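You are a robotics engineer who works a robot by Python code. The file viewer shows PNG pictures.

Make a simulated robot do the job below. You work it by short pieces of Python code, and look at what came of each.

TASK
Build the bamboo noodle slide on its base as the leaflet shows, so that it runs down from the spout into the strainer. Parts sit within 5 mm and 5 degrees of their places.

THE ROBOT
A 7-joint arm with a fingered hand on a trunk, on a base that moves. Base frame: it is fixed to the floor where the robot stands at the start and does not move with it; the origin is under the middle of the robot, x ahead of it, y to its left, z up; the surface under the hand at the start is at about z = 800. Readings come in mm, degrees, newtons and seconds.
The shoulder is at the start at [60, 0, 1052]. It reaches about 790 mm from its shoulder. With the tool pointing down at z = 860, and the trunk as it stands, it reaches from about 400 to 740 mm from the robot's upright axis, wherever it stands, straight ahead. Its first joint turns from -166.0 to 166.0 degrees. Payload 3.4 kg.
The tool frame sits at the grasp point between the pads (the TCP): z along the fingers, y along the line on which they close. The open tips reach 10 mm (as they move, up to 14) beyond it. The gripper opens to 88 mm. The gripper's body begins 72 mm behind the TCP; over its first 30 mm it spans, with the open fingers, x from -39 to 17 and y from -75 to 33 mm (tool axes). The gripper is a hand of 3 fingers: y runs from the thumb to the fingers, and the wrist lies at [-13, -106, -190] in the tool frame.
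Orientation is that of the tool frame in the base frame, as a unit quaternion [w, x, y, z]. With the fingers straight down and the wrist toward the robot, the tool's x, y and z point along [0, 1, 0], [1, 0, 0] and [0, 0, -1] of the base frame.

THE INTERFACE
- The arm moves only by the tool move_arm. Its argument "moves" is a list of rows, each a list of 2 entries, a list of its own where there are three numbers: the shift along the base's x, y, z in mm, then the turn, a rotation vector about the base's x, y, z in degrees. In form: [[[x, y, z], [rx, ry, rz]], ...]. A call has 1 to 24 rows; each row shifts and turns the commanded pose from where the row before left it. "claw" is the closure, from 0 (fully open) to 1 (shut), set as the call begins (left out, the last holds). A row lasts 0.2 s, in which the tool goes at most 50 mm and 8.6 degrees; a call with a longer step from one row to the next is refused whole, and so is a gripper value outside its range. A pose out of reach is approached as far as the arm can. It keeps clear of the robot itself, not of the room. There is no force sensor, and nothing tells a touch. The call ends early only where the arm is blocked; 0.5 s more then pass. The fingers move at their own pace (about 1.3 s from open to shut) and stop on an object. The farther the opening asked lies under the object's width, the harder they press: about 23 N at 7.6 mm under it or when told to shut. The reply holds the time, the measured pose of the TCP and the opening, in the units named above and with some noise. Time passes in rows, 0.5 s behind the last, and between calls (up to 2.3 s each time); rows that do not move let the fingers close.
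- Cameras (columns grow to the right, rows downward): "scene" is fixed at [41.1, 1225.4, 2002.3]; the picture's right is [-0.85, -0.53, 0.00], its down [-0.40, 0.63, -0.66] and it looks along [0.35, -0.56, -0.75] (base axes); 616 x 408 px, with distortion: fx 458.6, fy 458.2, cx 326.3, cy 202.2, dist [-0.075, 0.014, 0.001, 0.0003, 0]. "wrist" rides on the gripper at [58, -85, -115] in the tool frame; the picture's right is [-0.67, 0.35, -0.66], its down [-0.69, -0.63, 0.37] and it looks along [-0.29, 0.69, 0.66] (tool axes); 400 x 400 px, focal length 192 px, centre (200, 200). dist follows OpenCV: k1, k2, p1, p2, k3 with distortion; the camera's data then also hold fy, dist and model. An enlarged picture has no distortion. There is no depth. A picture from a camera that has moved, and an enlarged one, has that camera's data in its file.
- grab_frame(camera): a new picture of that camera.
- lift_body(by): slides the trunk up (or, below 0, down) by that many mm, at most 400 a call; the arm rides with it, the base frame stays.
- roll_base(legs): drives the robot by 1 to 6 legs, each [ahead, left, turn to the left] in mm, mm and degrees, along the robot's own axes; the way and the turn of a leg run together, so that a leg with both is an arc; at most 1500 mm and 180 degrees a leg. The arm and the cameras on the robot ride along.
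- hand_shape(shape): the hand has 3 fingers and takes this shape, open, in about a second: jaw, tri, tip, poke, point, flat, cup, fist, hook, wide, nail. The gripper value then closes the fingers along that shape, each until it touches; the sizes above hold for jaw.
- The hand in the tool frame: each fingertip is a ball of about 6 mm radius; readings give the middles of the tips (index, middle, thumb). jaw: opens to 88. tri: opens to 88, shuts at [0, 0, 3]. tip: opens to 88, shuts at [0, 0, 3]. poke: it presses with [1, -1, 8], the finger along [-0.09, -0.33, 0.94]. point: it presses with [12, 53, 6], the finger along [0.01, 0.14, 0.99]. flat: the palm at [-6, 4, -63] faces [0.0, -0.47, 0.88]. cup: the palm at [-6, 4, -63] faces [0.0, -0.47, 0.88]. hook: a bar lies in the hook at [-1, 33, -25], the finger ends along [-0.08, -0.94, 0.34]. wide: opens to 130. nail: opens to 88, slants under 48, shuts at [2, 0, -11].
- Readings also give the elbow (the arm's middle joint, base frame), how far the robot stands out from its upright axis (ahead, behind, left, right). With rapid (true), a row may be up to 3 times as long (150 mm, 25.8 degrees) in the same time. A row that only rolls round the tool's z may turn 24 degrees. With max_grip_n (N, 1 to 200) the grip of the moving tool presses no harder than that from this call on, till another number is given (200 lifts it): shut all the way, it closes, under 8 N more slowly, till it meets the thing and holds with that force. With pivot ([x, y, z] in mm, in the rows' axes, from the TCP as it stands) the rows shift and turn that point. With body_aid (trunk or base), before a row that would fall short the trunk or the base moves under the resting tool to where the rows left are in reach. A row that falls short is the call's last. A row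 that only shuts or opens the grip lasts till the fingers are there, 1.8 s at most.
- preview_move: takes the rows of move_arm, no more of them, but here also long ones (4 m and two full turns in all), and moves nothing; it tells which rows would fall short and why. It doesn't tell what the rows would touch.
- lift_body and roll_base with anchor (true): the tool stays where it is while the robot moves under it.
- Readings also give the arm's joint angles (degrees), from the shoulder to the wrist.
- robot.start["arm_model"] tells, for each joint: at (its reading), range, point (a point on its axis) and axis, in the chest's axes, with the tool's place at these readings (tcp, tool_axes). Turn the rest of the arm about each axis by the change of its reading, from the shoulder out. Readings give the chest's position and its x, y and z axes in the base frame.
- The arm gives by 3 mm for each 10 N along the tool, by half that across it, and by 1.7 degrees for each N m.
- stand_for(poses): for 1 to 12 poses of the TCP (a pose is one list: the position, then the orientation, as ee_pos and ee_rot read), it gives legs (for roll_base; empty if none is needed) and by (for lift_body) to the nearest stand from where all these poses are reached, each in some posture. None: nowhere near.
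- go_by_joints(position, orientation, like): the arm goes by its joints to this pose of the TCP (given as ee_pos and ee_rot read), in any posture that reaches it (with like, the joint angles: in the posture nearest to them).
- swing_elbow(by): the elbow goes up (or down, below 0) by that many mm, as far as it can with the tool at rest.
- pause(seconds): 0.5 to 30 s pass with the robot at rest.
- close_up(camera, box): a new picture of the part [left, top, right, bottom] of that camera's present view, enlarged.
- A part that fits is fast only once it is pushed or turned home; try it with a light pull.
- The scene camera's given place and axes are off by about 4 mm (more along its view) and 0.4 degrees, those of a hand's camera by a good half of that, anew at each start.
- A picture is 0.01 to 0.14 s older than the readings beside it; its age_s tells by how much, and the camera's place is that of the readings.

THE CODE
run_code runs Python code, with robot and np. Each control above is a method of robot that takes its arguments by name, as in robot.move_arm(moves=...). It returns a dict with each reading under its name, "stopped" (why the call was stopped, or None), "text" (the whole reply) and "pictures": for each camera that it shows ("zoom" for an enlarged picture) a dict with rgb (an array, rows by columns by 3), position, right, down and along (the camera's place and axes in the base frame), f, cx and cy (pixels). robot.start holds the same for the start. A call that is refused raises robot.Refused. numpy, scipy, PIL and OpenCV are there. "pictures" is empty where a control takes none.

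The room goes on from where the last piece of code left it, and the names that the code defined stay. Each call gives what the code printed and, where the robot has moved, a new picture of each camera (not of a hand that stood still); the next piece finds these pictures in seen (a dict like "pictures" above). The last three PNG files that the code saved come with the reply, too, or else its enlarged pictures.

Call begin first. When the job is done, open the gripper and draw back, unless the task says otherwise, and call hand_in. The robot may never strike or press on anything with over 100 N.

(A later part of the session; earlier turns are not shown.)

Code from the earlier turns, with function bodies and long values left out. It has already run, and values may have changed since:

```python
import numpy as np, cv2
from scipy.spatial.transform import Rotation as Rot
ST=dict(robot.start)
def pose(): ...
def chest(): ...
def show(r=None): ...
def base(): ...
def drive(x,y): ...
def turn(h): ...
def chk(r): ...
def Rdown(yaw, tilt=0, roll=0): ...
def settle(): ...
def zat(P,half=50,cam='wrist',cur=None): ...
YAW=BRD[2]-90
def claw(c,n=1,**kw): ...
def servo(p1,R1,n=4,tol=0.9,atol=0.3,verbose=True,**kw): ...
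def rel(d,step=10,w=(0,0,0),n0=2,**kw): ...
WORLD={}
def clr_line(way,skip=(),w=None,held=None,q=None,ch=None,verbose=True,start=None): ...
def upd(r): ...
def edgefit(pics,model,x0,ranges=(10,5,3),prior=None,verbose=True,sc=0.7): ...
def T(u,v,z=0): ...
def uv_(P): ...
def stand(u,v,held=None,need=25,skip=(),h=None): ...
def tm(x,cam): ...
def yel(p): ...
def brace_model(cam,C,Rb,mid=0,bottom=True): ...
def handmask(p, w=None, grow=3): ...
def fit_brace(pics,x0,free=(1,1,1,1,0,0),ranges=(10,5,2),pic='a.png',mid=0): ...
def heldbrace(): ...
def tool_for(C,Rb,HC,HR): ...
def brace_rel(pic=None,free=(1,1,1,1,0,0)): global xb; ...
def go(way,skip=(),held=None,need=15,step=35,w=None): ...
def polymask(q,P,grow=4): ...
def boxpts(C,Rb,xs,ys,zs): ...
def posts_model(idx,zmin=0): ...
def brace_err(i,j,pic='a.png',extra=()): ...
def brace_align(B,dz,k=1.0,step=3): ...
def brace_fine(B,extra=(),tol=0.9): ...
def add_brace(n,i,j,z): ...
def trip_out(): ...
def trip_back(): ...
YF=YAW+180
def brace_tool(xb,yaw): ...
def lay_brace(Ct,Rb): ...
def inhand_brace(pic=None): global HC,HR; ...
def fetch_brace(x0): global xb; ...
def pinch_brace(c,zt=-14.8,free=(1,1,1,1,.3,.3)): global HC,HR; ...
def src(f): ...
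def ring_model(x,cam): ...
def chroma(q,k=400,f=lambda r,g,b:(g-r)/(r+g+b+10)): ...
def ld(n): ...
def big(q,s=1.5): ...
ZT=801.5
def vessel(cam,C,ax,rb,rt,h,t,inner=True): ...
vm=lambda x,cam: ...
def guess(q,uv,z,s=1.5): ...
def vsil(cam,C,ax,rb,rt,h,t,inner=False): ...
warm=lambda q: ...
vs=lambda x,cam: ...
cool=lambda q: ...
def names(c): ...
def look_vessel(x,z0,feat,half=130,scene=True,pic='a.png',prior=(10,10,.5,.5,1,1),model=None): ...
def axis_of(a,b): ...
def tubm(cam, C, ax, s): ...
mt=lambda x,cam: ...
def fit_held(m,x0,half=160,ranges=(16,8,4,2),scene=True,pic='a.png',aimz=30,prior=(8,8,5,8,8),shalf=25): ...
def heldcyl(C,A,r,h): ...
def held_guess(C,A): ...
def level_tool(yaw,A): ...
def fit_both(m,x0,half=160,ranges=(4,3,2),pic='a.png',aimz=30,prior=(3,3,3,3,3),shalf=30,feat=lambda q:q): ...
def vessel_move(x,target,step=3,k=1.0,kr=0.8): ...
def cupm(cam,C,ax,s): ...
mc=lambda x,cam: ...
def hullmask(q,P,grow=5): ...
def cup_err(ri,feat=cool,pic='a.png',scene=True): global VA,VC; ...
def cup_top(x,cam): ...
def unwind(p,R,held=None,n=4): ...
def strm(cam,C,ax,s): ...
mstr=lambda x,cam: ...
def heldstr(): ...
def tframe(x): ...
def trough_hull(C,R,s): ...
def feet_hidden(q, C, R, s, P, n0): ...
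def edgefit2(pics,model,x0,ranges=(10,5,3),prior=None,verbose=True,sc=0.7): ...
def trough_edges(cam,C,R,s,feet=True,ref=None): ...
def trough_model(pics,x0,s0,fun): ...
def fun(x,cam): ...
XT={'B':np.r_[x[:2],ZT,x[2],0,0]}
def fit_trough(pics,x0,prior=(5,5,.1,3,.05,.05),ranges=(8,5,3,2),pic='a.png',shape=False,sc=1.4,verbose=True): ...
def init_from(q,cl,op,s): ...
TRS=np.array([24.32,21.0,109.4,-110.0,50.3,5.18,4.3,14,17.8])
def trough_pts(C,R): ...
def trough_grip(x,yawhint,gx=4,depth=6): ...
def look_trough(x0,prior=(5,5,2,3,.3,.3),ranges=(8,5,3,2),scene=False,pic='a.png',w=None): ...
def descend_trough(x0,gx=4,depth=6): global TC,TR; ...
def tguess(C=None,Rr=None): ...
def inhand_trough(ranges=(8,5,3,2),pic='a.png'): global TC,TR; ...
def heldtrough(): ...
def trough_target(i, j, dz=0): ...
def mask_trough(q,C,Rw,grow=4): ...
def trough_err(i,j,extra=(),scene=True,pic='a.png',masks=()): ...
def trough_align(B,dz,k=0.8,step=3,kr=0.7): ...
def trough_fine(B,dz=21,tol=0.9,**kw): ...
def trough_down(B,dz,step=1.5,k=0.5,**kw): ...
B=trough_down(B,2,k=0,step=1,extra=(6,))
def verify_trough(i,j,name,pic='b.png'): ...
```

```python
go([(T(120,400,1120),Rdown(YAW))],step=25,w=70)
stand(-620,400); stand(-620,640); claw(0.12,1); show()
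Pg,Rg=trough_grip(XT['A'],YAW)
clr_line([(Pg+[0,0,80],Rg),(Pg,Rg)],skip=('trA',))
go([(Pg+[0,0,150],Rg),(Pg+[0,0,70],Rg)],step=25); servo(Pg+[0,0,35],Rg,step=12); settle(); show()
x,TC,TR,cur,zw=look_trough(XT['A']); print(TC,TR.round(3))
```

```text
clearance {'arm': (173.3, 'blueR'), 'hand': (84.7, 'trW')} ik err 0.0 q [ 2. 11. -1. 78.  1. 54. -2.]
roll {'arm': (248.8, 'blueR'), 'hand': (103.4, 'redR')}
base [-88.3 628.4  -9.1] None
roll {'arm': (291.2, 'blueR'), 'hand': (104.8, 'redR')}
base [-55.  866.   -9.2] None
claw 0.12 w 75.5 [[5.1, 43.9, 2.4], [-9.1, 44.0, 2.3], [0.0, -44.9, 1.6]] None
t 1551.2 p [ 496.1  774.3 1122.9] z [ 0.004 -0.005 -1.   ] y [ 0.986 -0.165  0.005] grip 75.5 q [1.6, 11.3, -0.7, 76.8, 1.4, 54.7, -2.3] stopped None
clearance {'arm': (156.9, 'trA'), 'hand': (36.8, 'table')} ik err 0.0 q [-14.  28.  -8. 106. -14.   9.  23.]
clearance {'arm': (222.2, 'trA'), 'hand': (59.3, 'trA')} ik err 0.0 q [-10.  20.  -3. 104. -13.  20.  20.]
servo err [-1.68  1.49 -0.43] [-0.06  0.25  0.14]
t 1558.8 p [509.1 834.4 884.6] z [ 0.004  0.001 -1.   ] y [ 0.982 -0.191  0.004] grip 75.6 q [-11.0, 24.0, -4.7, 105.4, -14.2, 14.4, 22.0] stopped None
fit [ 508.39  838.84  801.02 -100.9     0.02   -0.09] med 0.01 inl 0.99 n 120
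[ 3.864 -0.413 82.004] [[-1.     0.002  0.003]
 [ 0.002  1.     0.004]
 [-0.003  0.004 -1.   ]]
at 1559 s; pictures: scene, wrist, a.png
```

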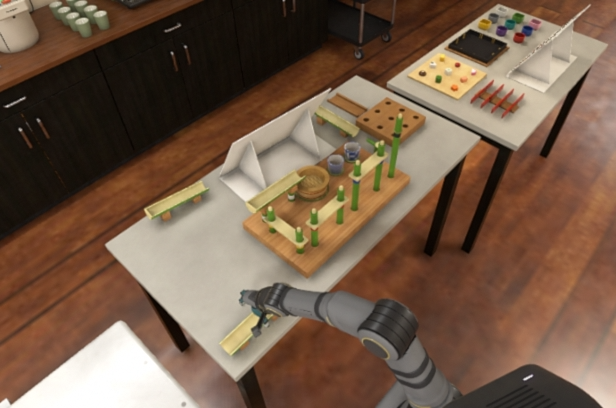

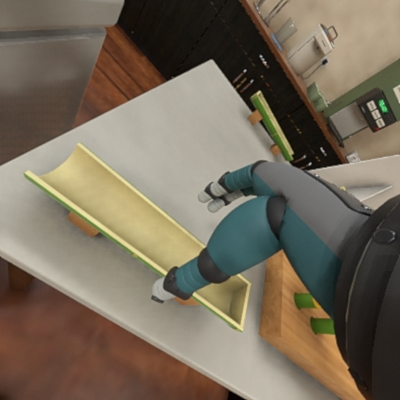

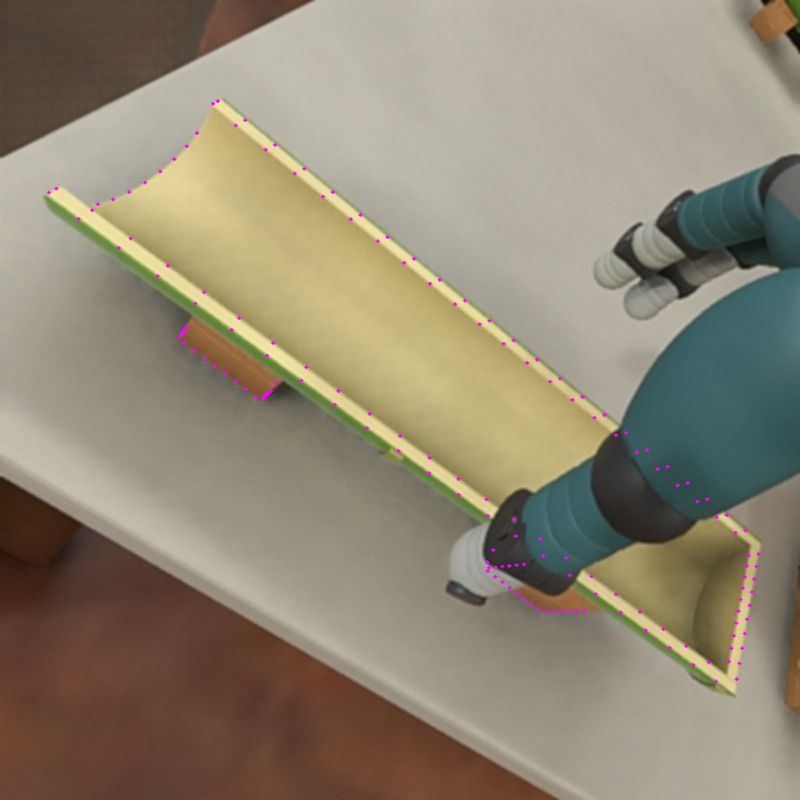

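```python
r=upd(robot.roll_base(legs=[[-40,0,0]],anchor=True)); print(r['stopped']); show()
XT['A']=np.r_[x[:2],ZT,x[3],0,0]
def grab_trough(name):
    x=descend_trough(XT[name],depth=6.7); show()
    claw(0.45,2,max_grip_n=14); claw(0.75,3); settle()
    x,cur,zw=inhand_trough(ranges=(14,8,5,3,2),pic=None)
    assert 37<ST['grip_width']<44
    rel([0,0,12],3); settle(); show()
    x,cur,zw=inhand_trough(ranges=(14,8,5,3,2)); WORLD.pop('tr'+name,None)
grab_trough('A')
```

```text
None
t 1560.5 p [509.4 834.3 884.5] z [ 0.004  0.001 -1.   ] y [ 0.982 -0.191  0.004] grip 75.6 q [-7.9, 31.4, -1.9, 93.7, -12.5, 18.5, 19.0] stopped None
fit [ 508.37  838.77  801.04 -100.88    0.05   -0.05] med 0.01 inl 1.00 n 120
  rim point off [ 1.05 -0.57 34.88] yaw -0.10
fit [ 508.55  838.85  802.45 -101.02    0.02   -0.01] med 0.05 inl 0.98 n 118
  rim point off [-0.04 -0.15  0.93] yaw -0.09
fit [ 507.46  838.91  802.88 -101.04   -0.04   -0.06] med 0.04 inl 0.98 n 118
  rim point off [ 0.33  0.01 -0.69] yaw -0.07
t 1564.1 p [507.5 837.4 848.1] z [ 0.004  0.001 -1.   ] y [ 0.982 -0.191  0.004] grip 75.6 q [-9.6, 35.4, -3.9, 94.8, -13.1, 13.4, 20.8] stopped None
claw 0.45 w 48.8 [[5.6, 29.5, 3.4], [-9.3, 30.3, 3.6], [-0.5, -31.0, 2.8]] None
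claw 0.75 w 41.4 [[5.2, 26.1, 2.9], [-8.9, 27.6, 3.4], [0.2, -27.1, 2.0]] None
fit [ 507.75  838.76  803.85 -101.32   -0.07   -0.23] med 0.05 inl 0.98 n 124
  in hand [ 3.06  0.18 45.11] ypr [-0.21 -0.23 -0.34] w 41.3
t 1569.6 p [507.3 836.7 859.2] z [ 0.004  0.001 -1.   ] y [ 0.982 -0.191  0.004] grip 41.3 q [-9.1, 34.2, -3.3, 94.4, -12.9, 15.1, 20.3] stopped None
fit [ 508.21  838.75  814.62 -101.23    0.06   -0.23] med 0.01 inl 0.98 n 124
  in hand [ 3.    0.15 45.07] ypr [-0.16 -0.14 -0.38] w 41.3
at 1570 s; pictures: scene, wrist, a.png
```

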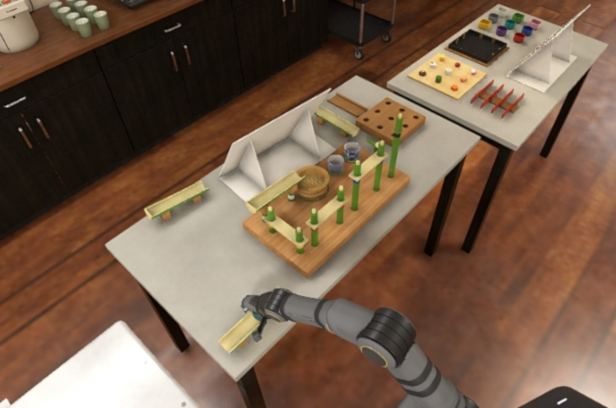

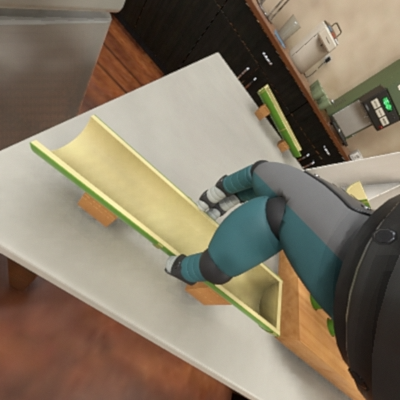

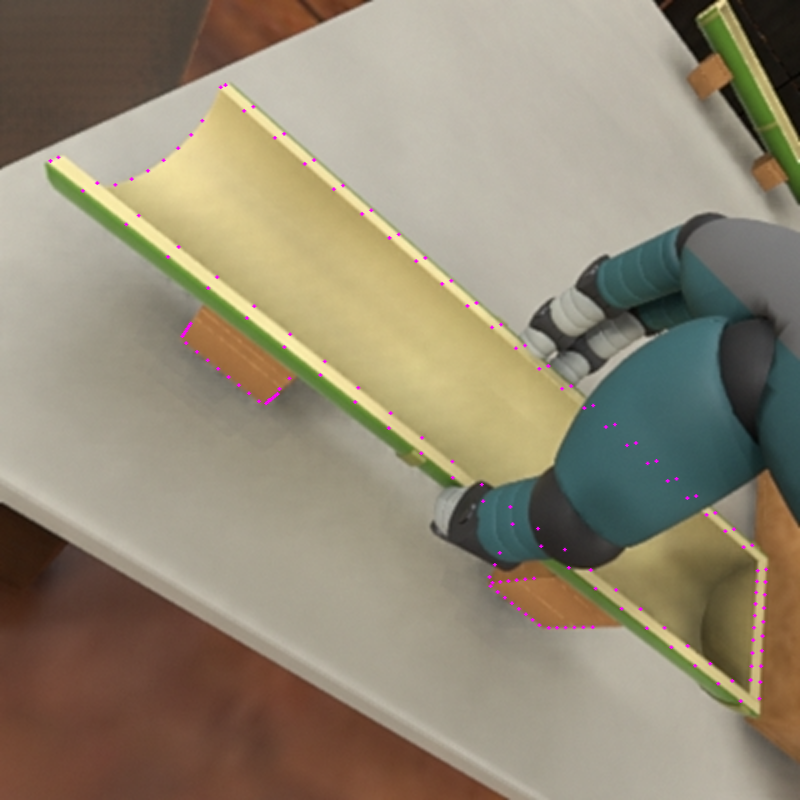

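```python
held=heldtrough(); p,R=pose()
go([(p+[0,0,60],R),(T(-80,660,1100),Rdown(YAW))],held=held,need=5,step=16); show()
stand(-470,570,held); show()
x,cur,zw=inhand_trough()
i,j=5,6
pt,Rt=tool_for(*trough_target(i,j,17+25),TC,TR); held=heldtrough()
way=[(T(85,540,1105),Rdown(YAW-88)),(pt+[0,0,75],Rt),(pt,Rt)]
clr_line(way+[(pt-[0,0,20],Rt)],held=held); clr_line(way+[(pt-[0,0,42],Rt)],w=66)
go(way,held=held,need=8,step=15); settle(); show()
B=trough_err(i,j,extra=(4,),masks=[trough_hull(*trough_target(7,8),TRS)])
```

```text
clearance {'arm': (222.7, 'table'), 'hand': (66.8, 'table'), 'held': (30.7, 'table')} ik err 0.0 q [ 2. 16.  3. 75. -2. 52.  2.]
t 1573.7 p [ 481.7  797.5 1100.8] z [-0.003  0.    -1.   ] y [ 0.986 -0.168 -0.003] grip 41.6 q [2.1, 16.5, 3.6, 74.2, -2.5, 52.5, 2.2] stopped None
roll {'arm': (273.8, 'redR'), 'hand': (169.3, 'trW'), 'held': (113.9, 'yelM')}
base [ 83.1 765.9  -9. ] None
t 1575.4 p [ 657.4  692.4 1100.7] z [-0.004 -0.001 -1.   ] y [ 0.986 -0.168 -0.004] grip 41.2 q [2.1, 16.5, 3.6, 74.2, -2.5, 52.5, 2.2] stopped None
fit [ 657.87  696.37 1056.86  -99.9     0.04   -0.65] med 0.03 inl 0.97 n 125
  in hand [ 3.13  0.02 44.85] ypr [-0.21  0.16 -0.61] w 41.2
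clearance {'arm': (202.5, 'redR'), 'hand': (51.7, 'redR'), 'held': (4.4, 'yelM')} ik err 0.0 q [-10.  31. -17.  72. -30.  77.  92.]
clearance {'arm': (186.5, 'redR'), 'hand': (44.7, 'redR')} ik err 0.0 q [-10.  32. -17.  75. -30.  74.  95.]
clearance {'arm': (217.0, 'redR'), 'hand': (56.7, 'redR'), 'held': (23.9, 'yelM')} ik err 0.0 q [-10.  31. -17.  69. -30.  80.  90.]
t 1584.5 p [ 598.5  563.8 1028.5] z [-0.009 -0.007 -1.   ] y [-0.161 -0.987  0.009] grip 40.0 q [-10.2, 31.2, -17.9, 68.1, -28.8, 80.2, 89.5] stopped None
fit [602.57 563.21 983.06 170.79   1.25  -0.22] med 0.20 inl 0.95 n 125
  in hand [ 4.55 -0.49 44.26] ypr [ 0.22  1.67 -0.88] w 40.0
  cam off [ 0.48 -0.18 -0.01] [ 0.3   0.94 52.  ] foot errs [ 1.56 -1.28 42.45] [ 1.62 -0.74 45.08] roll -0.2
  scene [ 0.6   0.65 40.  ] [ 5.25 -4.23 42.45] [ 5.65 -1.46 45.09]
at 1584 s; pictures: scene, wrist, a.png
```

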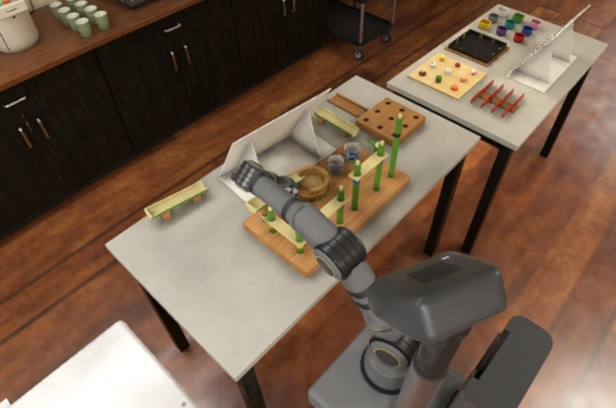

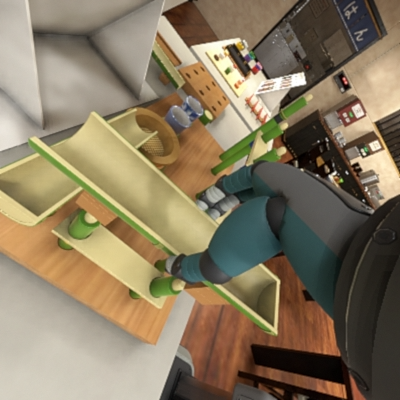

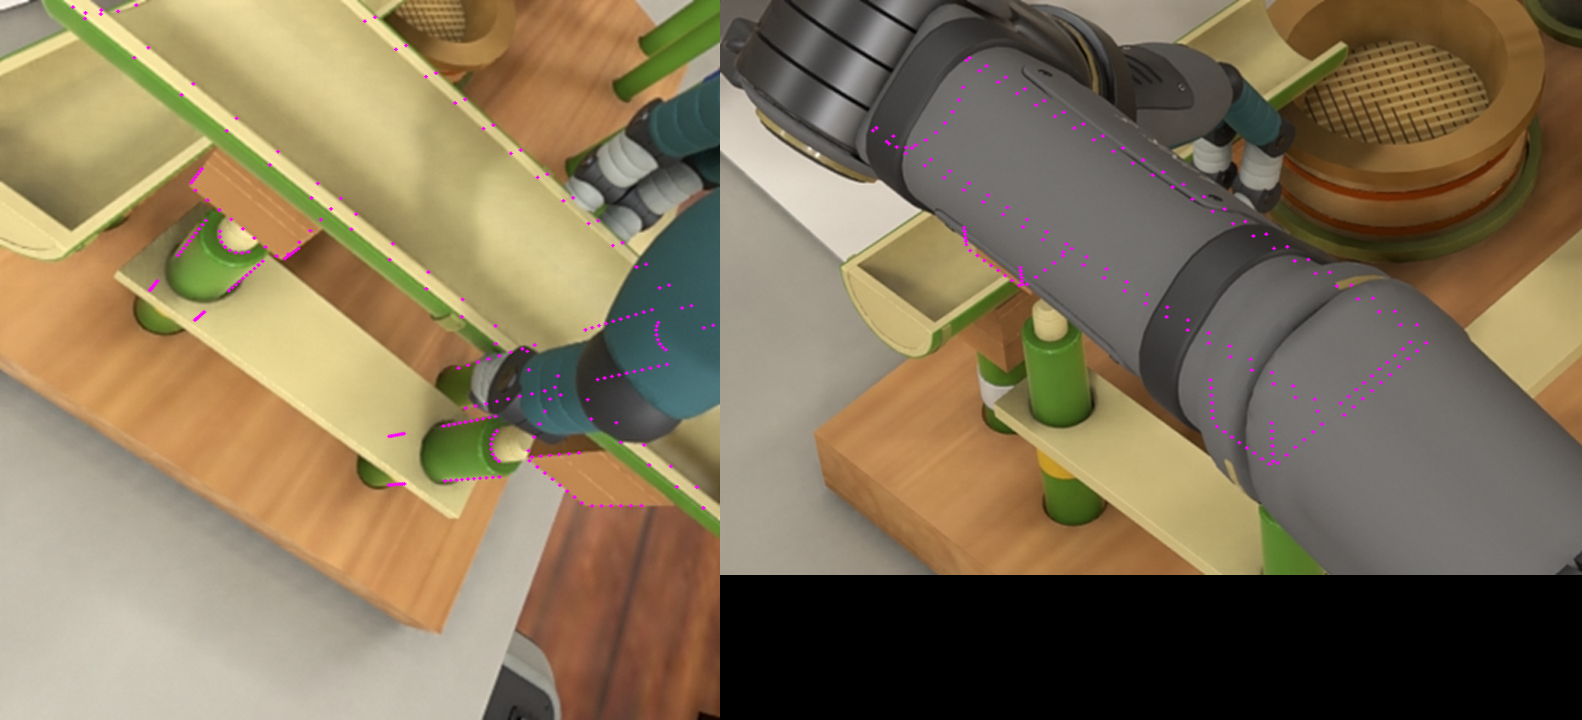

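```python
KW=dict(extra=(),scene=False,masks=[trough_hull(*trough_target(7,8),TRS)])
trough_align(B,30); B=trough_err(i,j,**KW)
B=trough_fine(B,**KW)
```

```text
fit [602.81 563.63 968.17 170.76   0.91   0.03] med 0.08 inl 0.97 n 125
  in hand [ 4.59 -0.55 44.33] ypr [ 0.17  1.6  -0.97] w 40.0
  cam off [-0.16 -0.54 -0.  ] [ 0.26  1.   31.  ] foot errs [ 2.45 -0.47 27.92] [ 2.51  0.   29.83] roll 0.0
fit [601.79 564.1  961.48 169.17   0.45  -0.01] med 0.19 inl 0.98 n 126
  in hand [ 5.28 -0.37 44.41] ypr [-1.37  1.84 -0.9 ] w 39.9
  cam off [ 0.22  0.03 -0.  ] [ 0.25  0.96 27.  ] foot errs [ 1.33  1.07 21.71] [ 0.82 -1.73 22.65] roll -0.0
fit [599.45 565.07 960.84 170.88   0.58   0.02] med 0.22 inl 0.98 n 126
  in hand [ 5.29 -0.39 44.36] ypr [-0.61  1.97 -0.93] w 39.9
  cam off [-0.97  0.41 -0.  ] [ 0.25  0.96 25.  ] foot errs [-0.13 -0.09 20.93] [-0.02  0.63 22.14] roll 0.0
at 1589 s; pictures: scene, wrist, a.png
```

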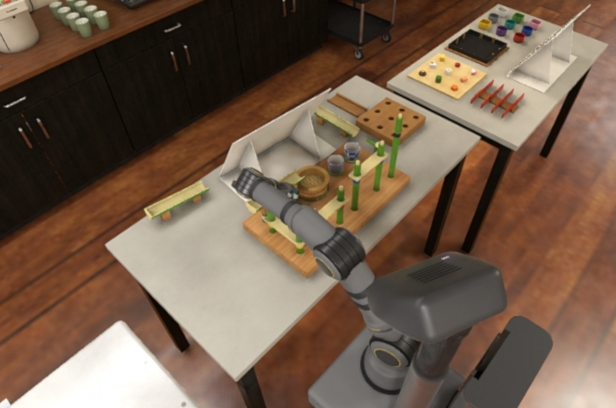

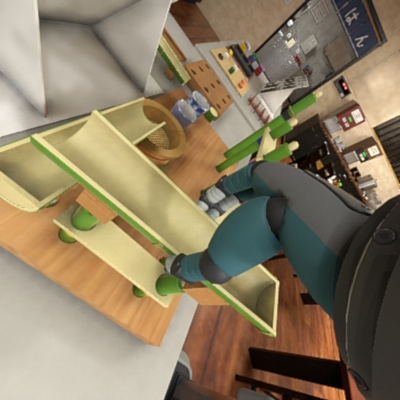

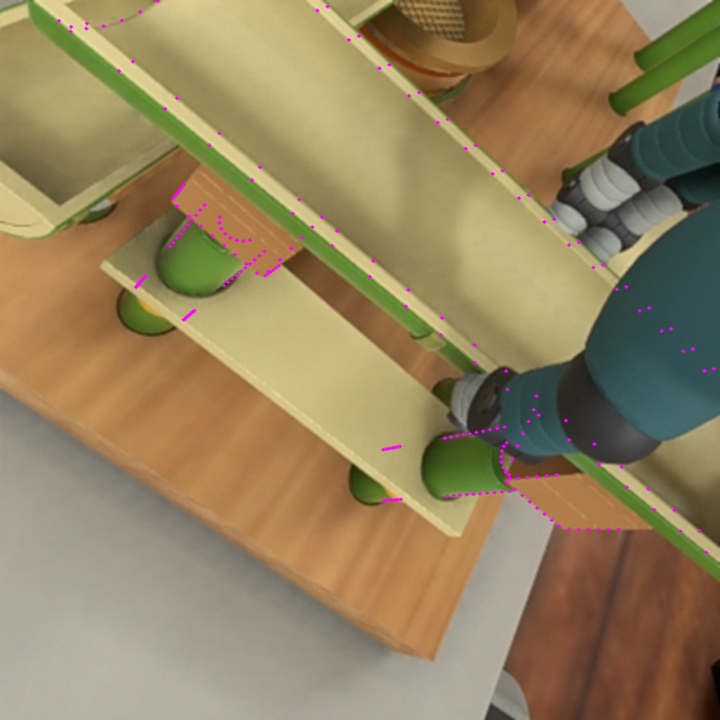

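```python
B=trough_down(B,9.5,**KW)
assert max(e[2] for e in B['e'])<14.5
B=trough_down(B,7,**KW)
```

```text
fit [599.51 565.66 950.29 171.91   0.33  -0.09] med 0.22 inl 0.98 n 125
  in hand [ 4.67 -0.61 44.3 ] ypr [ 0.43  1.83 -1.07] w 39.9
  cam off [-0.43  0.47 -0.  ] [ 0.31  0.94 16.  ] foot errs [-0.77 -0.63 10.65] [-0.33  2.23 11.33] roll -0.1
fit [600.93 565.23 943.92 171.44   1.    -0.06] med 0.22 inl 0.99 n 124
  in hand [ 5.48 -0.53 44.07] ypr [-0.17  2.48 -1.02] w 40.1
  cam off [-0.14  0.32 -0.  ] [ 0.31  0.83 12.  ] foot errs [ 0.44 -0.43  3.56] [0.72 1.45 5.67] roll -0.1
at 1594 s; pictures: scene, wrist, a.png
```

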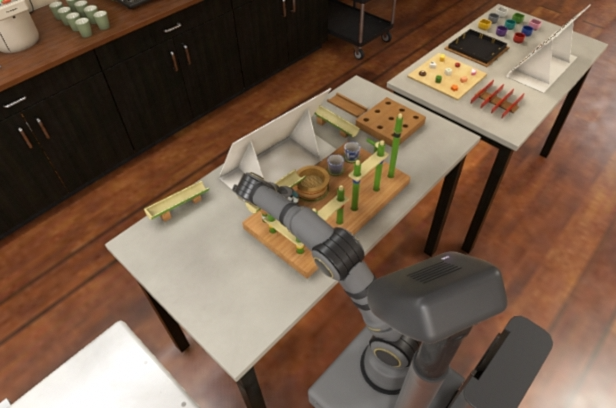

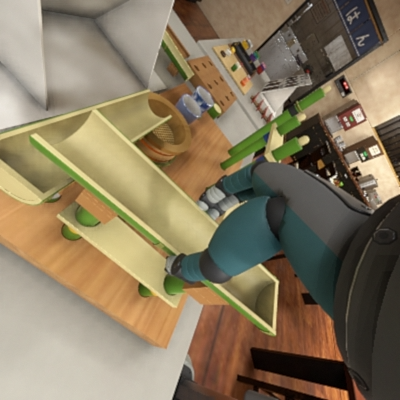

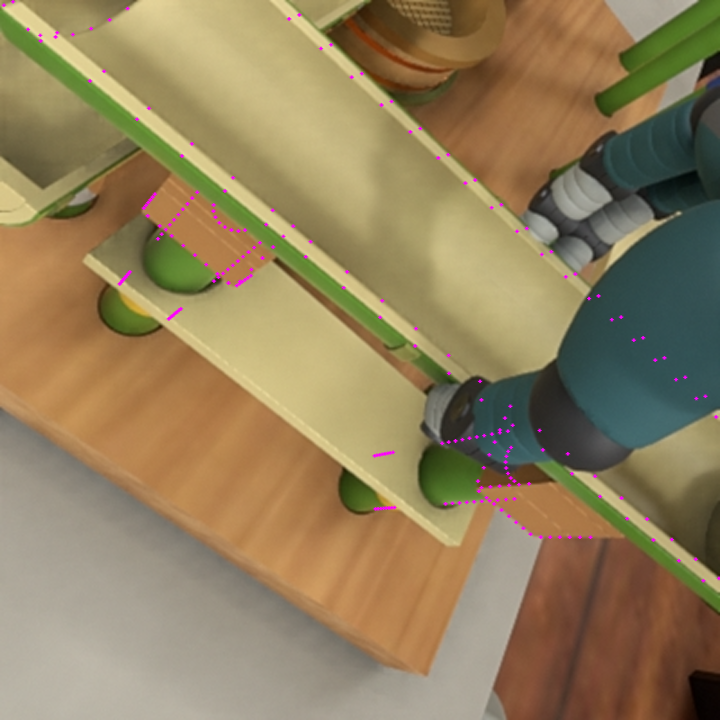

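```python
B=trough_down(B,5,**KW)
B=trough_down(B,2,k=0,step=1,**KW); show()
```

```text
fit [600.14 563.8  939.92 171.12  -0.02  -0.09] med 0.24 inl 0.99 n 126
  in hand [ 4.74 -0.63 43.77] ypr [-0.31  1.51 -1.07] w 39.9
  cam off [ 0.04 -0.1   0.  ] [ 0.23  0.92 12.  ] foot errs [-0.5  -1.1   0.65] [-0.3   0.11  0.6 ] roll -0.1
fit [599.78 564.05 941.46 170.97   0.05  -0.32] med 0.20 inl 0.99 n 125
  in hand [ 4.85 -0.82 42.47] ypr [-0.49  1.53 -1.3 ] w 39.3
  cam off [ 0.1   0.29 -0.  ] [ 0.24  0.94 17.  ] foot errs [-0.89 -1.09  2.11] [-0.74 -0.19  2.21] roll -0.3
t 1596.9 p [594.7 564.6 982.9] z [-0.029 -0.012 -1.   ] y [-0.147 -0.989  0.016] grip 39.3 q [-10.9, 32.5, -18.0, 74.5, -29.6, 74.3, 92.8] stopped None
at 1597 s; pictures: scene, wrist, a.png
```

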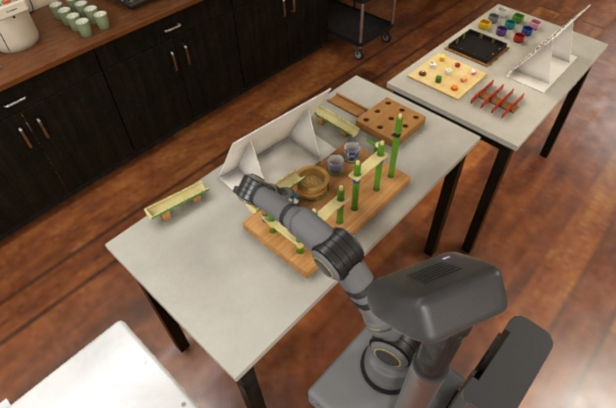

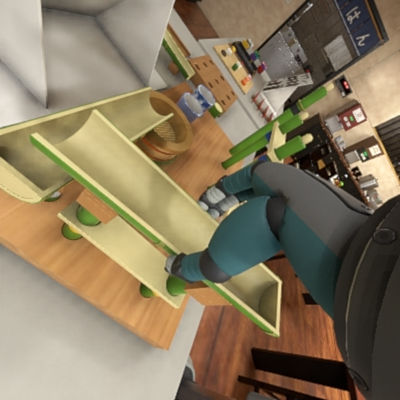

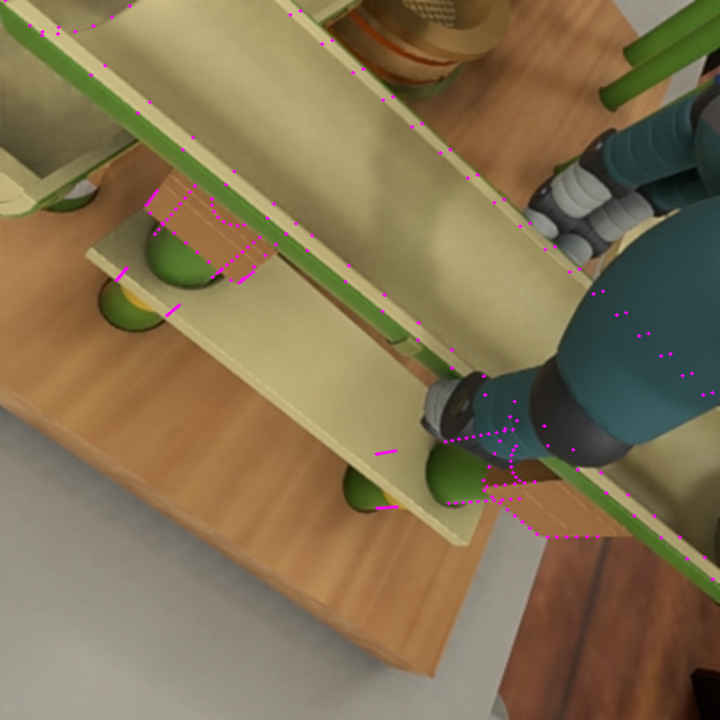

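```python
claw(0.22,3); rel([0,0,30],6); rel([0,0,70],15)
WORLD['trY']=trough_pts(*trough_target(5,6))
go([(T(60,470,1150),Rdown(YAW-60)),(T(10,400,1170),Rdown(YAW))],step=25); upd(robot.swing_elbow(by=100)); show()
stand(-520,250); settle(); show()
def scene_check(i,j,pic='b.png',half=34):
    C,Rw=trough_target(i,j); x0=np.r_[C,Rot.from_matrix(Rw).as_euler('ZYX',degrees=True)]; zs=zat(C+[0,0,25],half,cam='scene')
    xs=fit_trough([zs],x0,prior=(.7,.7,4,2,3,3),ranges=(6,4,2),pic=pic,sc=2,verbose=False); print('scene',i,j,(xs-x0).round(2),np.round(edgefit.q,2))
scene_check(7,8,'a.png'); scene_check(5,6)
```

```text
claw 0.22 w 69.2 [[4.3, 40.4, 2.8], [-8.9, 40.1, 3.3], [-0.5, -40.7, 2.2]] None
clearance {'arm': (250.1, 'trY'), 'hand': (98.6, 'redR')} ik err 0.0 q [ 14.   7. -18.  74.  22.  68. -33.]
t 1606.7 p [ 529.1  526.5 1172.3] z [-0.003  0.    -1.   ] y [ 0.986 -0.165 -0.003] grip 69.2 q [15.5, 7.1, -16.1, 73.0, 21.4, 68.6, -32.9] stopped None
roll {'arm': (242.2, 'black'), 'hand': (80.9, 'black')}
base [-25.  470.9  -9.1] None
t 1609.6 p [ 424.3  227.6 1172.7] z [-0.003  0.003 -1.   ] y [ 0.986 -0.165 -0.003] grip 69.2 q [15.5, 7.1, -16.1, 73.1, 21.4, 68.6, -32.9] stopped None
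scene 7 8 [0.24 0.07 0.34 0.66 0.   0.12] [  0.03   0.99 149.  ]
scene 5 6 [-0.32 -0.44  0.35  0.25  0.13 -0.09] [  0.22   1.   166.  ]
at 1610 s; pictures: scene, wrist, a.png, b.png
```

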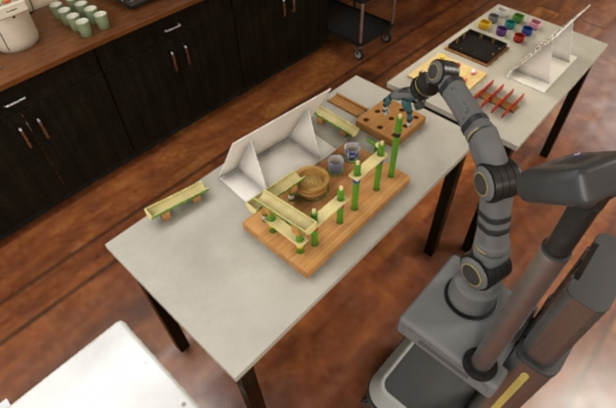

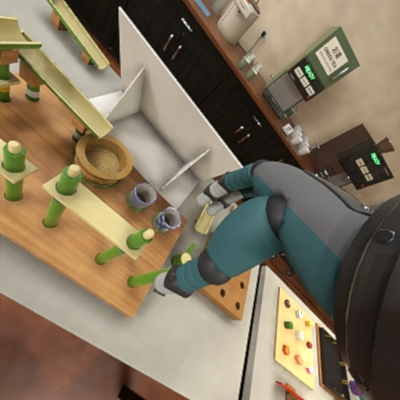

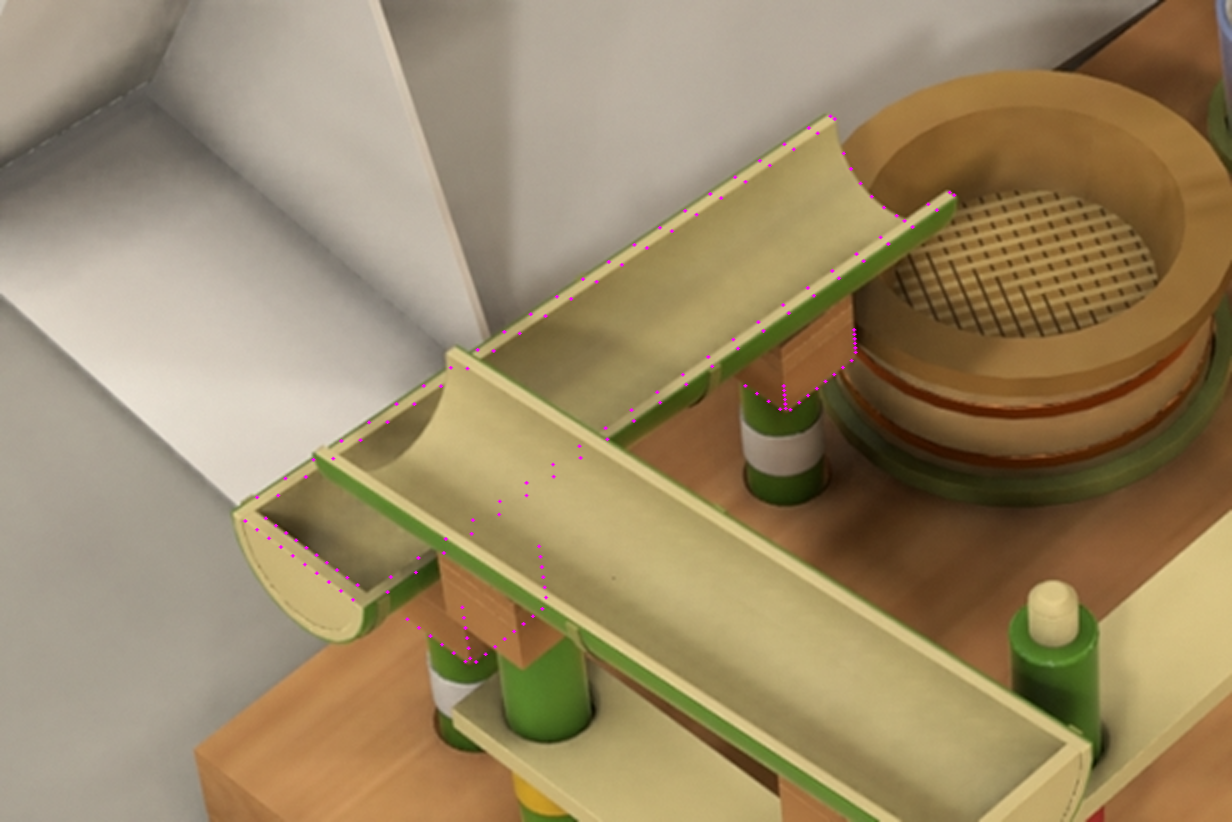

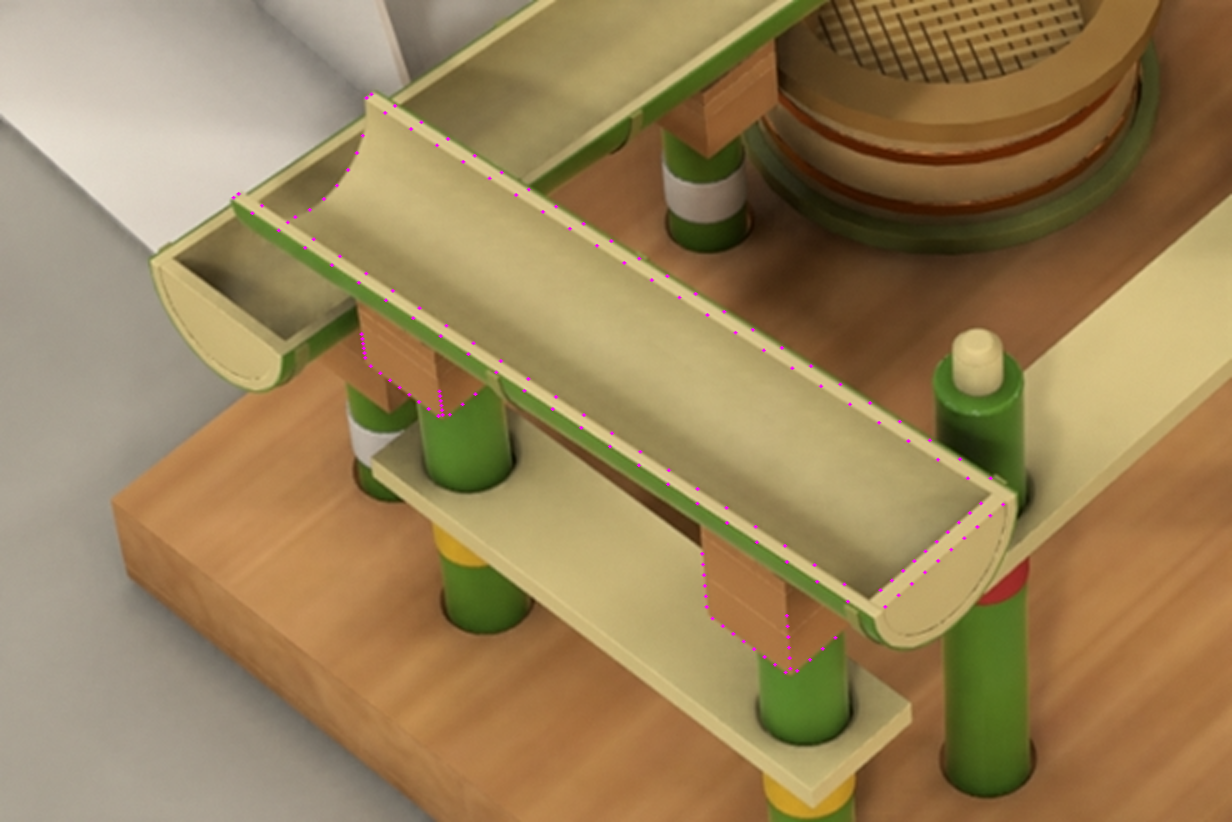

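```python
go([(T(-70,210,1200),Rdown(YAW))],step=25); upd(robot.lift_body(by=50)); show(); print(chest()[0])
trip_out(); chk(drive(*T(1050,-100)[:2])); chk(drive(*T(1080,560)[:2])); show(); print(uv_(base()),uv_(pose()[0]))
```

```text
clearance {'arm': (254.0, 'black'), 'hand': (100.4, 'black')} ik err 0.0 q [  6.  -7.  -5.  83.   6.  67. -11.]
t 1612.8 p [ 418.9  351.4 1249. ] z [-0.002 -0.001 -1.   ] y [ 0.986 -0.168 -0.001] grip 69.2 q [4.9, -7.0, -5.6, 83.2, 6.0, 67.4, -10.9] stopped None
[ -24.6  469.3 1069.9]
base [-213.7  501.9   -9.3] None
base [-328.7 -244.2   -8.9] None
base [ -565.7 -1965.6    -8.2] None
base [   97.2 -2116.     -7.8] None
base [   93.6 -2114.6  -101. ] None
base [   96.9 -2117.5   170.2] None
base [  993.1 -2097.7   169.9] None
base [ 1177.1 -1269.4   169.9] None
base [1423.2 -429.5  170.7] None
base [1472.5 -138.4  170.5] None
base [1606.1  513.7  171. ] None
t 1659.7 p [1165.5  629.8 1249. ] z [ 0.003 -0.    -1.   ] y [-0.987  0.161 -0.003] grip 69.2 q [4.9, -6.8, -5.7, 83.0, 6.1, 67.5, -11.0] stopped None
[1075.245  565.42 ] [621.549 607.458]
at 1660 s; pictures: scene, wrist
```

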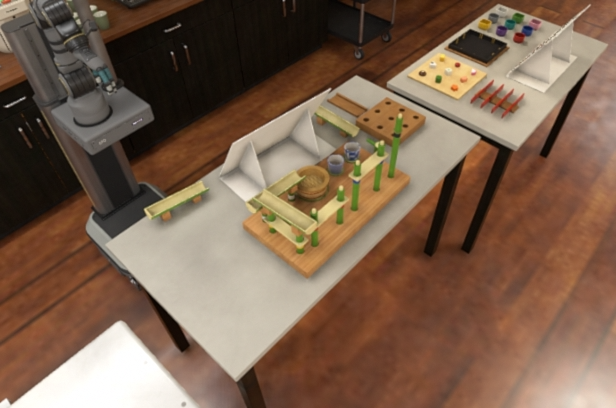

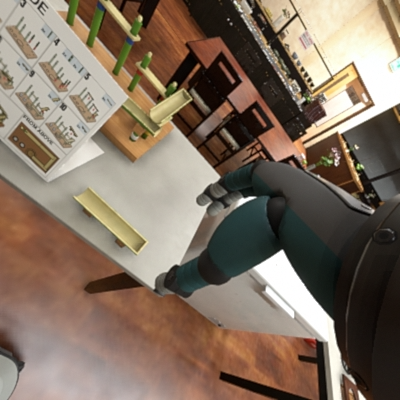

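```python
upd(robot.lift_body(by=-50)); claw(0.12,1)
Pg,Rg=trough_grip(XT['C'],YF,gx=6)
clr_line([(Pg+[0,0,150],Rg),(Pg,Rg)],skip=('trC',))
go([(Pg+[0,0,150],Rg),(Pg+[0,0,70],Rg)],step=25); servo(Pg+[0,0,35],Rg,step=12); settle(); show()
x,TC,TR,cur,zw=look_trough(XT['C']); print(TC,TR.round(3))
```

```text
claw 0.12 w 77.7 [[4.9, 45.2, 2.9], [-9.5, 45.3, 3.0], [0.0, -44.2, 2.9]] None
clearance {'arm': (156.8, 'trC'), 'hand': (37.1, 'table')} ik err 0.0 q [ 0. 36. -4. 94. -0. 14.  4.]
clearance {'arm': (222.2, 'trC'), 'hand': (59.6, 'trC')} ik err 0.0 q [-0. 29. -4. 91. -0. 24.  4.]
servo err [ 0.14 -0.64  0.37] [ 0.09  0.07 -0.04]
t 1668.7 p [1010.   632.1  884. ] z [ 0.001 -0.002 -1.   ] y [-0.965  0.261 -0.002] grip 77.9 q [0.4, 32.4, -3.6, 92.0, -0.1, 18.9, 3.4] stopped None
fit [1009.49  626.99  801.76   74.89   -0.04   -0.16] med 0.12 inl 1.00 n 112
[ 4.527  1.311 82.56 ] [[-1.    -0.     0.001]
 [-0.     1.    -0.001]
 [-0.001 -0.001 -1.   ]]
at 1669 s; pictures: scene, wrist, a.png
```

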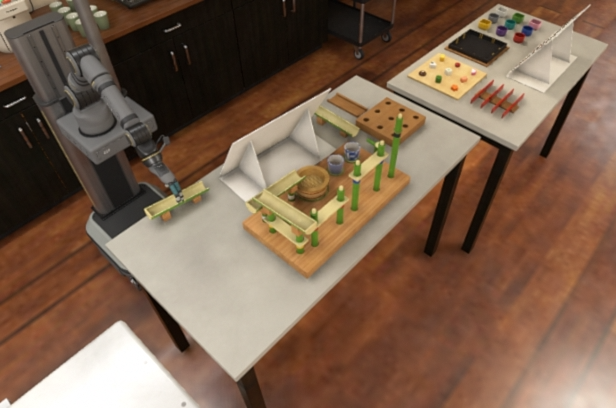

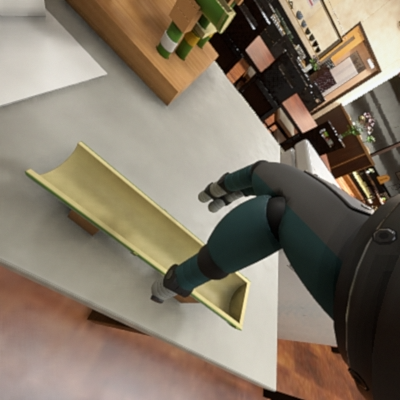

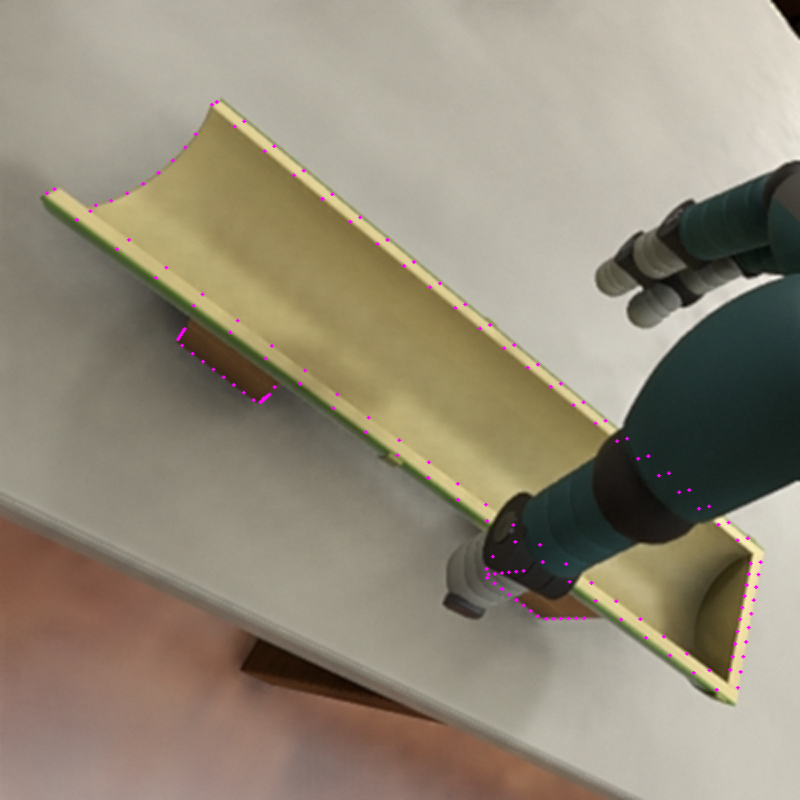

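```python
XT['C']=np.r_[x[:2],ZT,x[3],0,0]
def grab_trough(name,gx=6):
    x=descend_trough(XT[name],depth=6.7,gx=gx); show()
    claw(0.45,2,max_grip_n=14); claw(0.75,3); settle()
    x,cur,zw=inhand_trough(ranges=(14,8,5,3,2),pic=None)
    assert 37<ST['grip_width']<44
    rel([0,0,12],3); settle(); show()
    x,cur,zw=inhand_trough(ranges=(14,8,5,3,2)); WORLD.pop('tr'+name,None)
grab_trough('C')
assert abs(TC[2]-45)<2.5
held=heldtrough(); p,R=pose()
go([(p+[0,0,70],R),(T(540,590,1100),Rdown(YF)),(T(590,595,1200),Rdown(YF))],held=held,need=5,step=16); upd(robot.lift_body(by=70)); show()
x,cur,zw=inhand_trough(pic='b.png')
```

```text
fit [1009.46  627.02  801.76   74.9    -0.02   -0.14] med 0.03 inl 1.00 n 111
  rim point off [-0.48  1.26 35.42] yaw 0.01
fit [1009.45  627.69  801.91   74.78    0.04   -0.09] med 0.11 inl 1.00 n 116
  rim point off [-0.58  0.37  0.12] yaw 0.03
t 1671.0 p [1009.7  631.4  849.4] z [ 0.001 -0.002 -1.   ] y [-0.965  0.261 -0.002] grip 77.9 q [0.5, 36.5, -3.5, 92.8, 0.0, 14.1, 3.5] stopped None
claw 0.45 w 48.7 [[4.5, 29.3, 3.5], [-9.3, 30.5, 2.8], [-0.3, -31.0, 2.4]] None
claw 0.75 w 40.9 [[3.3, 27.2, 3.3], [-10.8, 26.3, 3.2], [0.3, -26.2, 2.1]] None
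fit [1009.76  627.64  803.46   74.15    0.31   -0.79] med 0.09 inl 0.99 n 121
  in hand [ 4.43  0.06 45.5 ] ypr [-0.66  0.26 -0.56] w 40.7
t 1675.9 p [1009.3  631.6  860.7] z [ 0.001 -0.002 -1.   ] y [-0.965  0.261 -0.002] grip 40.6 q [0.5, 35.1, -3.5, 92.6, 0.0, 15.6, 3.4] stopped None
fit [1008.37  625.94  813.95   74.12    0.36   -0.82] med 0.18 inl 0.98 n 123
  in hand [ 4.48  0.1  45.48] ypr [-0.7   0.28 -0.52] w 40.6
clearance {'arm': (223.3, 'leaflet'), 'hand': (65.8, 'table'), 'held': (29.0, 'table')} ik err 0.0 q [ 5. -1. -2. 77.  5. 68. -8.]
t 1684.2 p [1132.   623.3 1269. ] z [ 0.     0.003 -1.   ] y [-0.986  0.165  0.   ] grip 40.3 q [5.7, -0.3, -2.4, 76.1, 4.9, 67.5, -8.1] stopped None
fit [1132.18  616.91 1223.73   80.35    0.54   -0.85] med 0.04 inl 0.98 n 123
  in hand [ 5.26 -0.24 45.06] ypr [-0.1   0.75 -0.74] w 40.3
at 1684 s; pictures: scene, wrist, a.png, b.png
```

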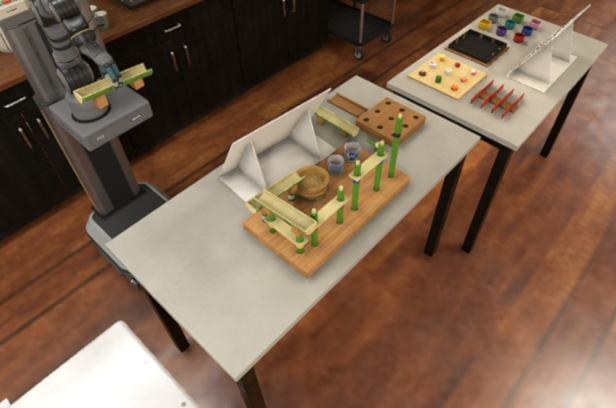

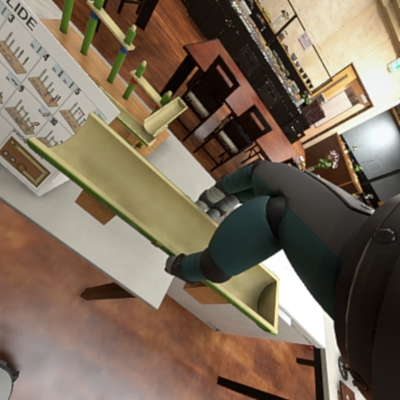

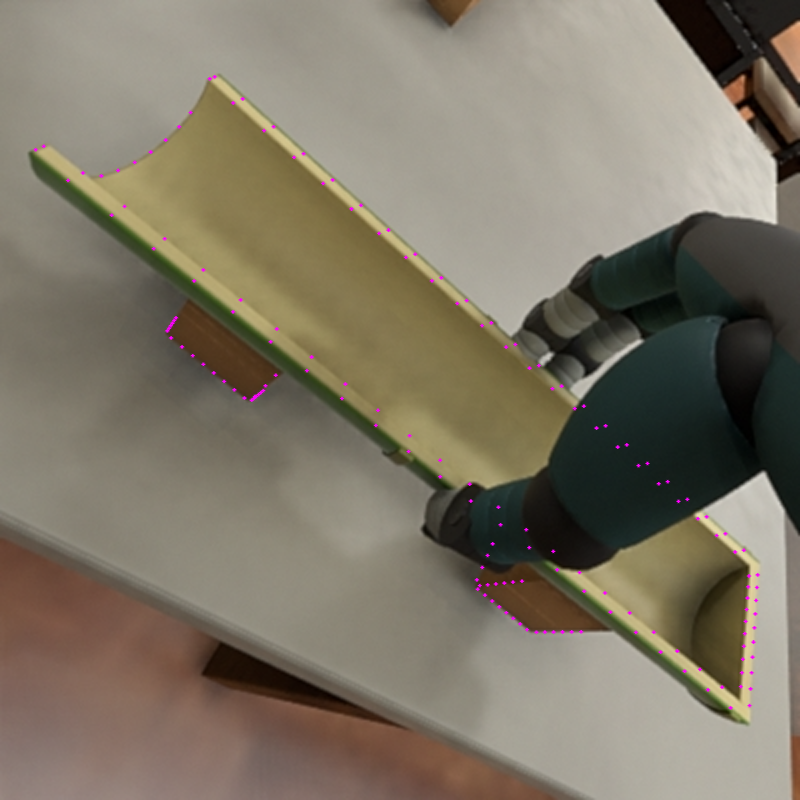

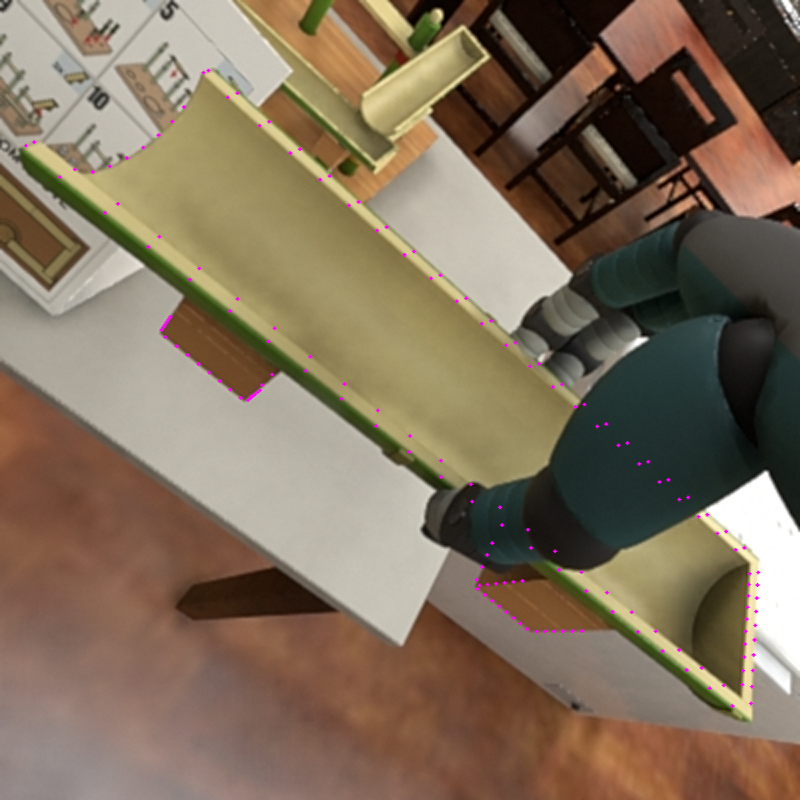

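```python
def trip_back_held():
    u,v=uv_(base()); TC0=TC.copy()
    for k,(f,a) in enumerate([(drive,T(1060,v)[:2]),(drive,(1430,-450)),(drive,(1180,-1250)),(drive,(1000,-2100)),(drive,(100,-2120)),(turn,(-90,)),(turn,(-9.5,)),(drive,(-580,-1950)),(drive,(-330,-250))]):
        chk(f(*a)); assert ST['grip_width']>36
        if k in (1,4,6,8): inhand_trough(pic='b.png'); assert np.linalg.norm(TC-TC0)<6
trip_back_held(); chk(drive(*T(-700,250)[:2])); show()
```

```text
base [1592.4  513.7  170.9] None
base [1421.8 -464.7  170.3] None
fit [ 947.41 -360.96 1225.3    79.54    1.35   -1.17] med 0.24 inl 0.98 n 123
  in hand [ 6.19 -0.44 44.84] ypr [-0.39  1.56 -1.11] w 39.9
base [ 1176.1 -1272.5   170.6] None
base [  995.4 -2094.3   169.9] None
base [  120.7 -2119.9   169.7] None
fit [ -355.86 -2007.67  1224.27    79.15     1.12    -1.02] med 0.23 inl 0.95 n 125
  in hand [ 5.44 -0.49 44.49] ypr [-0.05  1.18 -0.85] w 39.9
base [  118.8 -2124.5   -90.7] None
base [  120.4 -2122.5    -8. ] None
fit [  597.89 -2221.2   1226.38   -99.02     1.21    -0.99] med 0.21 inl 0.98 n 126
  in hand [ 5.88 -0.28 43.9 ] ypr [-0.45  1.32 -1.01] w 39.4
base [ -568.1 -1950.6    -8.1] None
base [-345.3 -236.6   -7.6] None
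fit [ 134.24 -334.57 1226.28  -99.06    1.59   -0.9 ] med 0.02 inl 0.98 n 127
  in hand [ 6.28 -0.04 43.6 ] ypr [-0.95  1.7  -0.86] w 39.0
base [-192.8  498.    -7.7] None
t 1729.1 p [ 285.6  396.8 1270.7] z [-0.    -0.003 -1.   ] y [ 0.99 -0.14  0.  ] grip 38.8 q [5.7, -0.2, -2.4, 76.0, 4.9, 67.6, -8.1] stopped None
at 1729 s; pictures: scene, wrist, b.png
```

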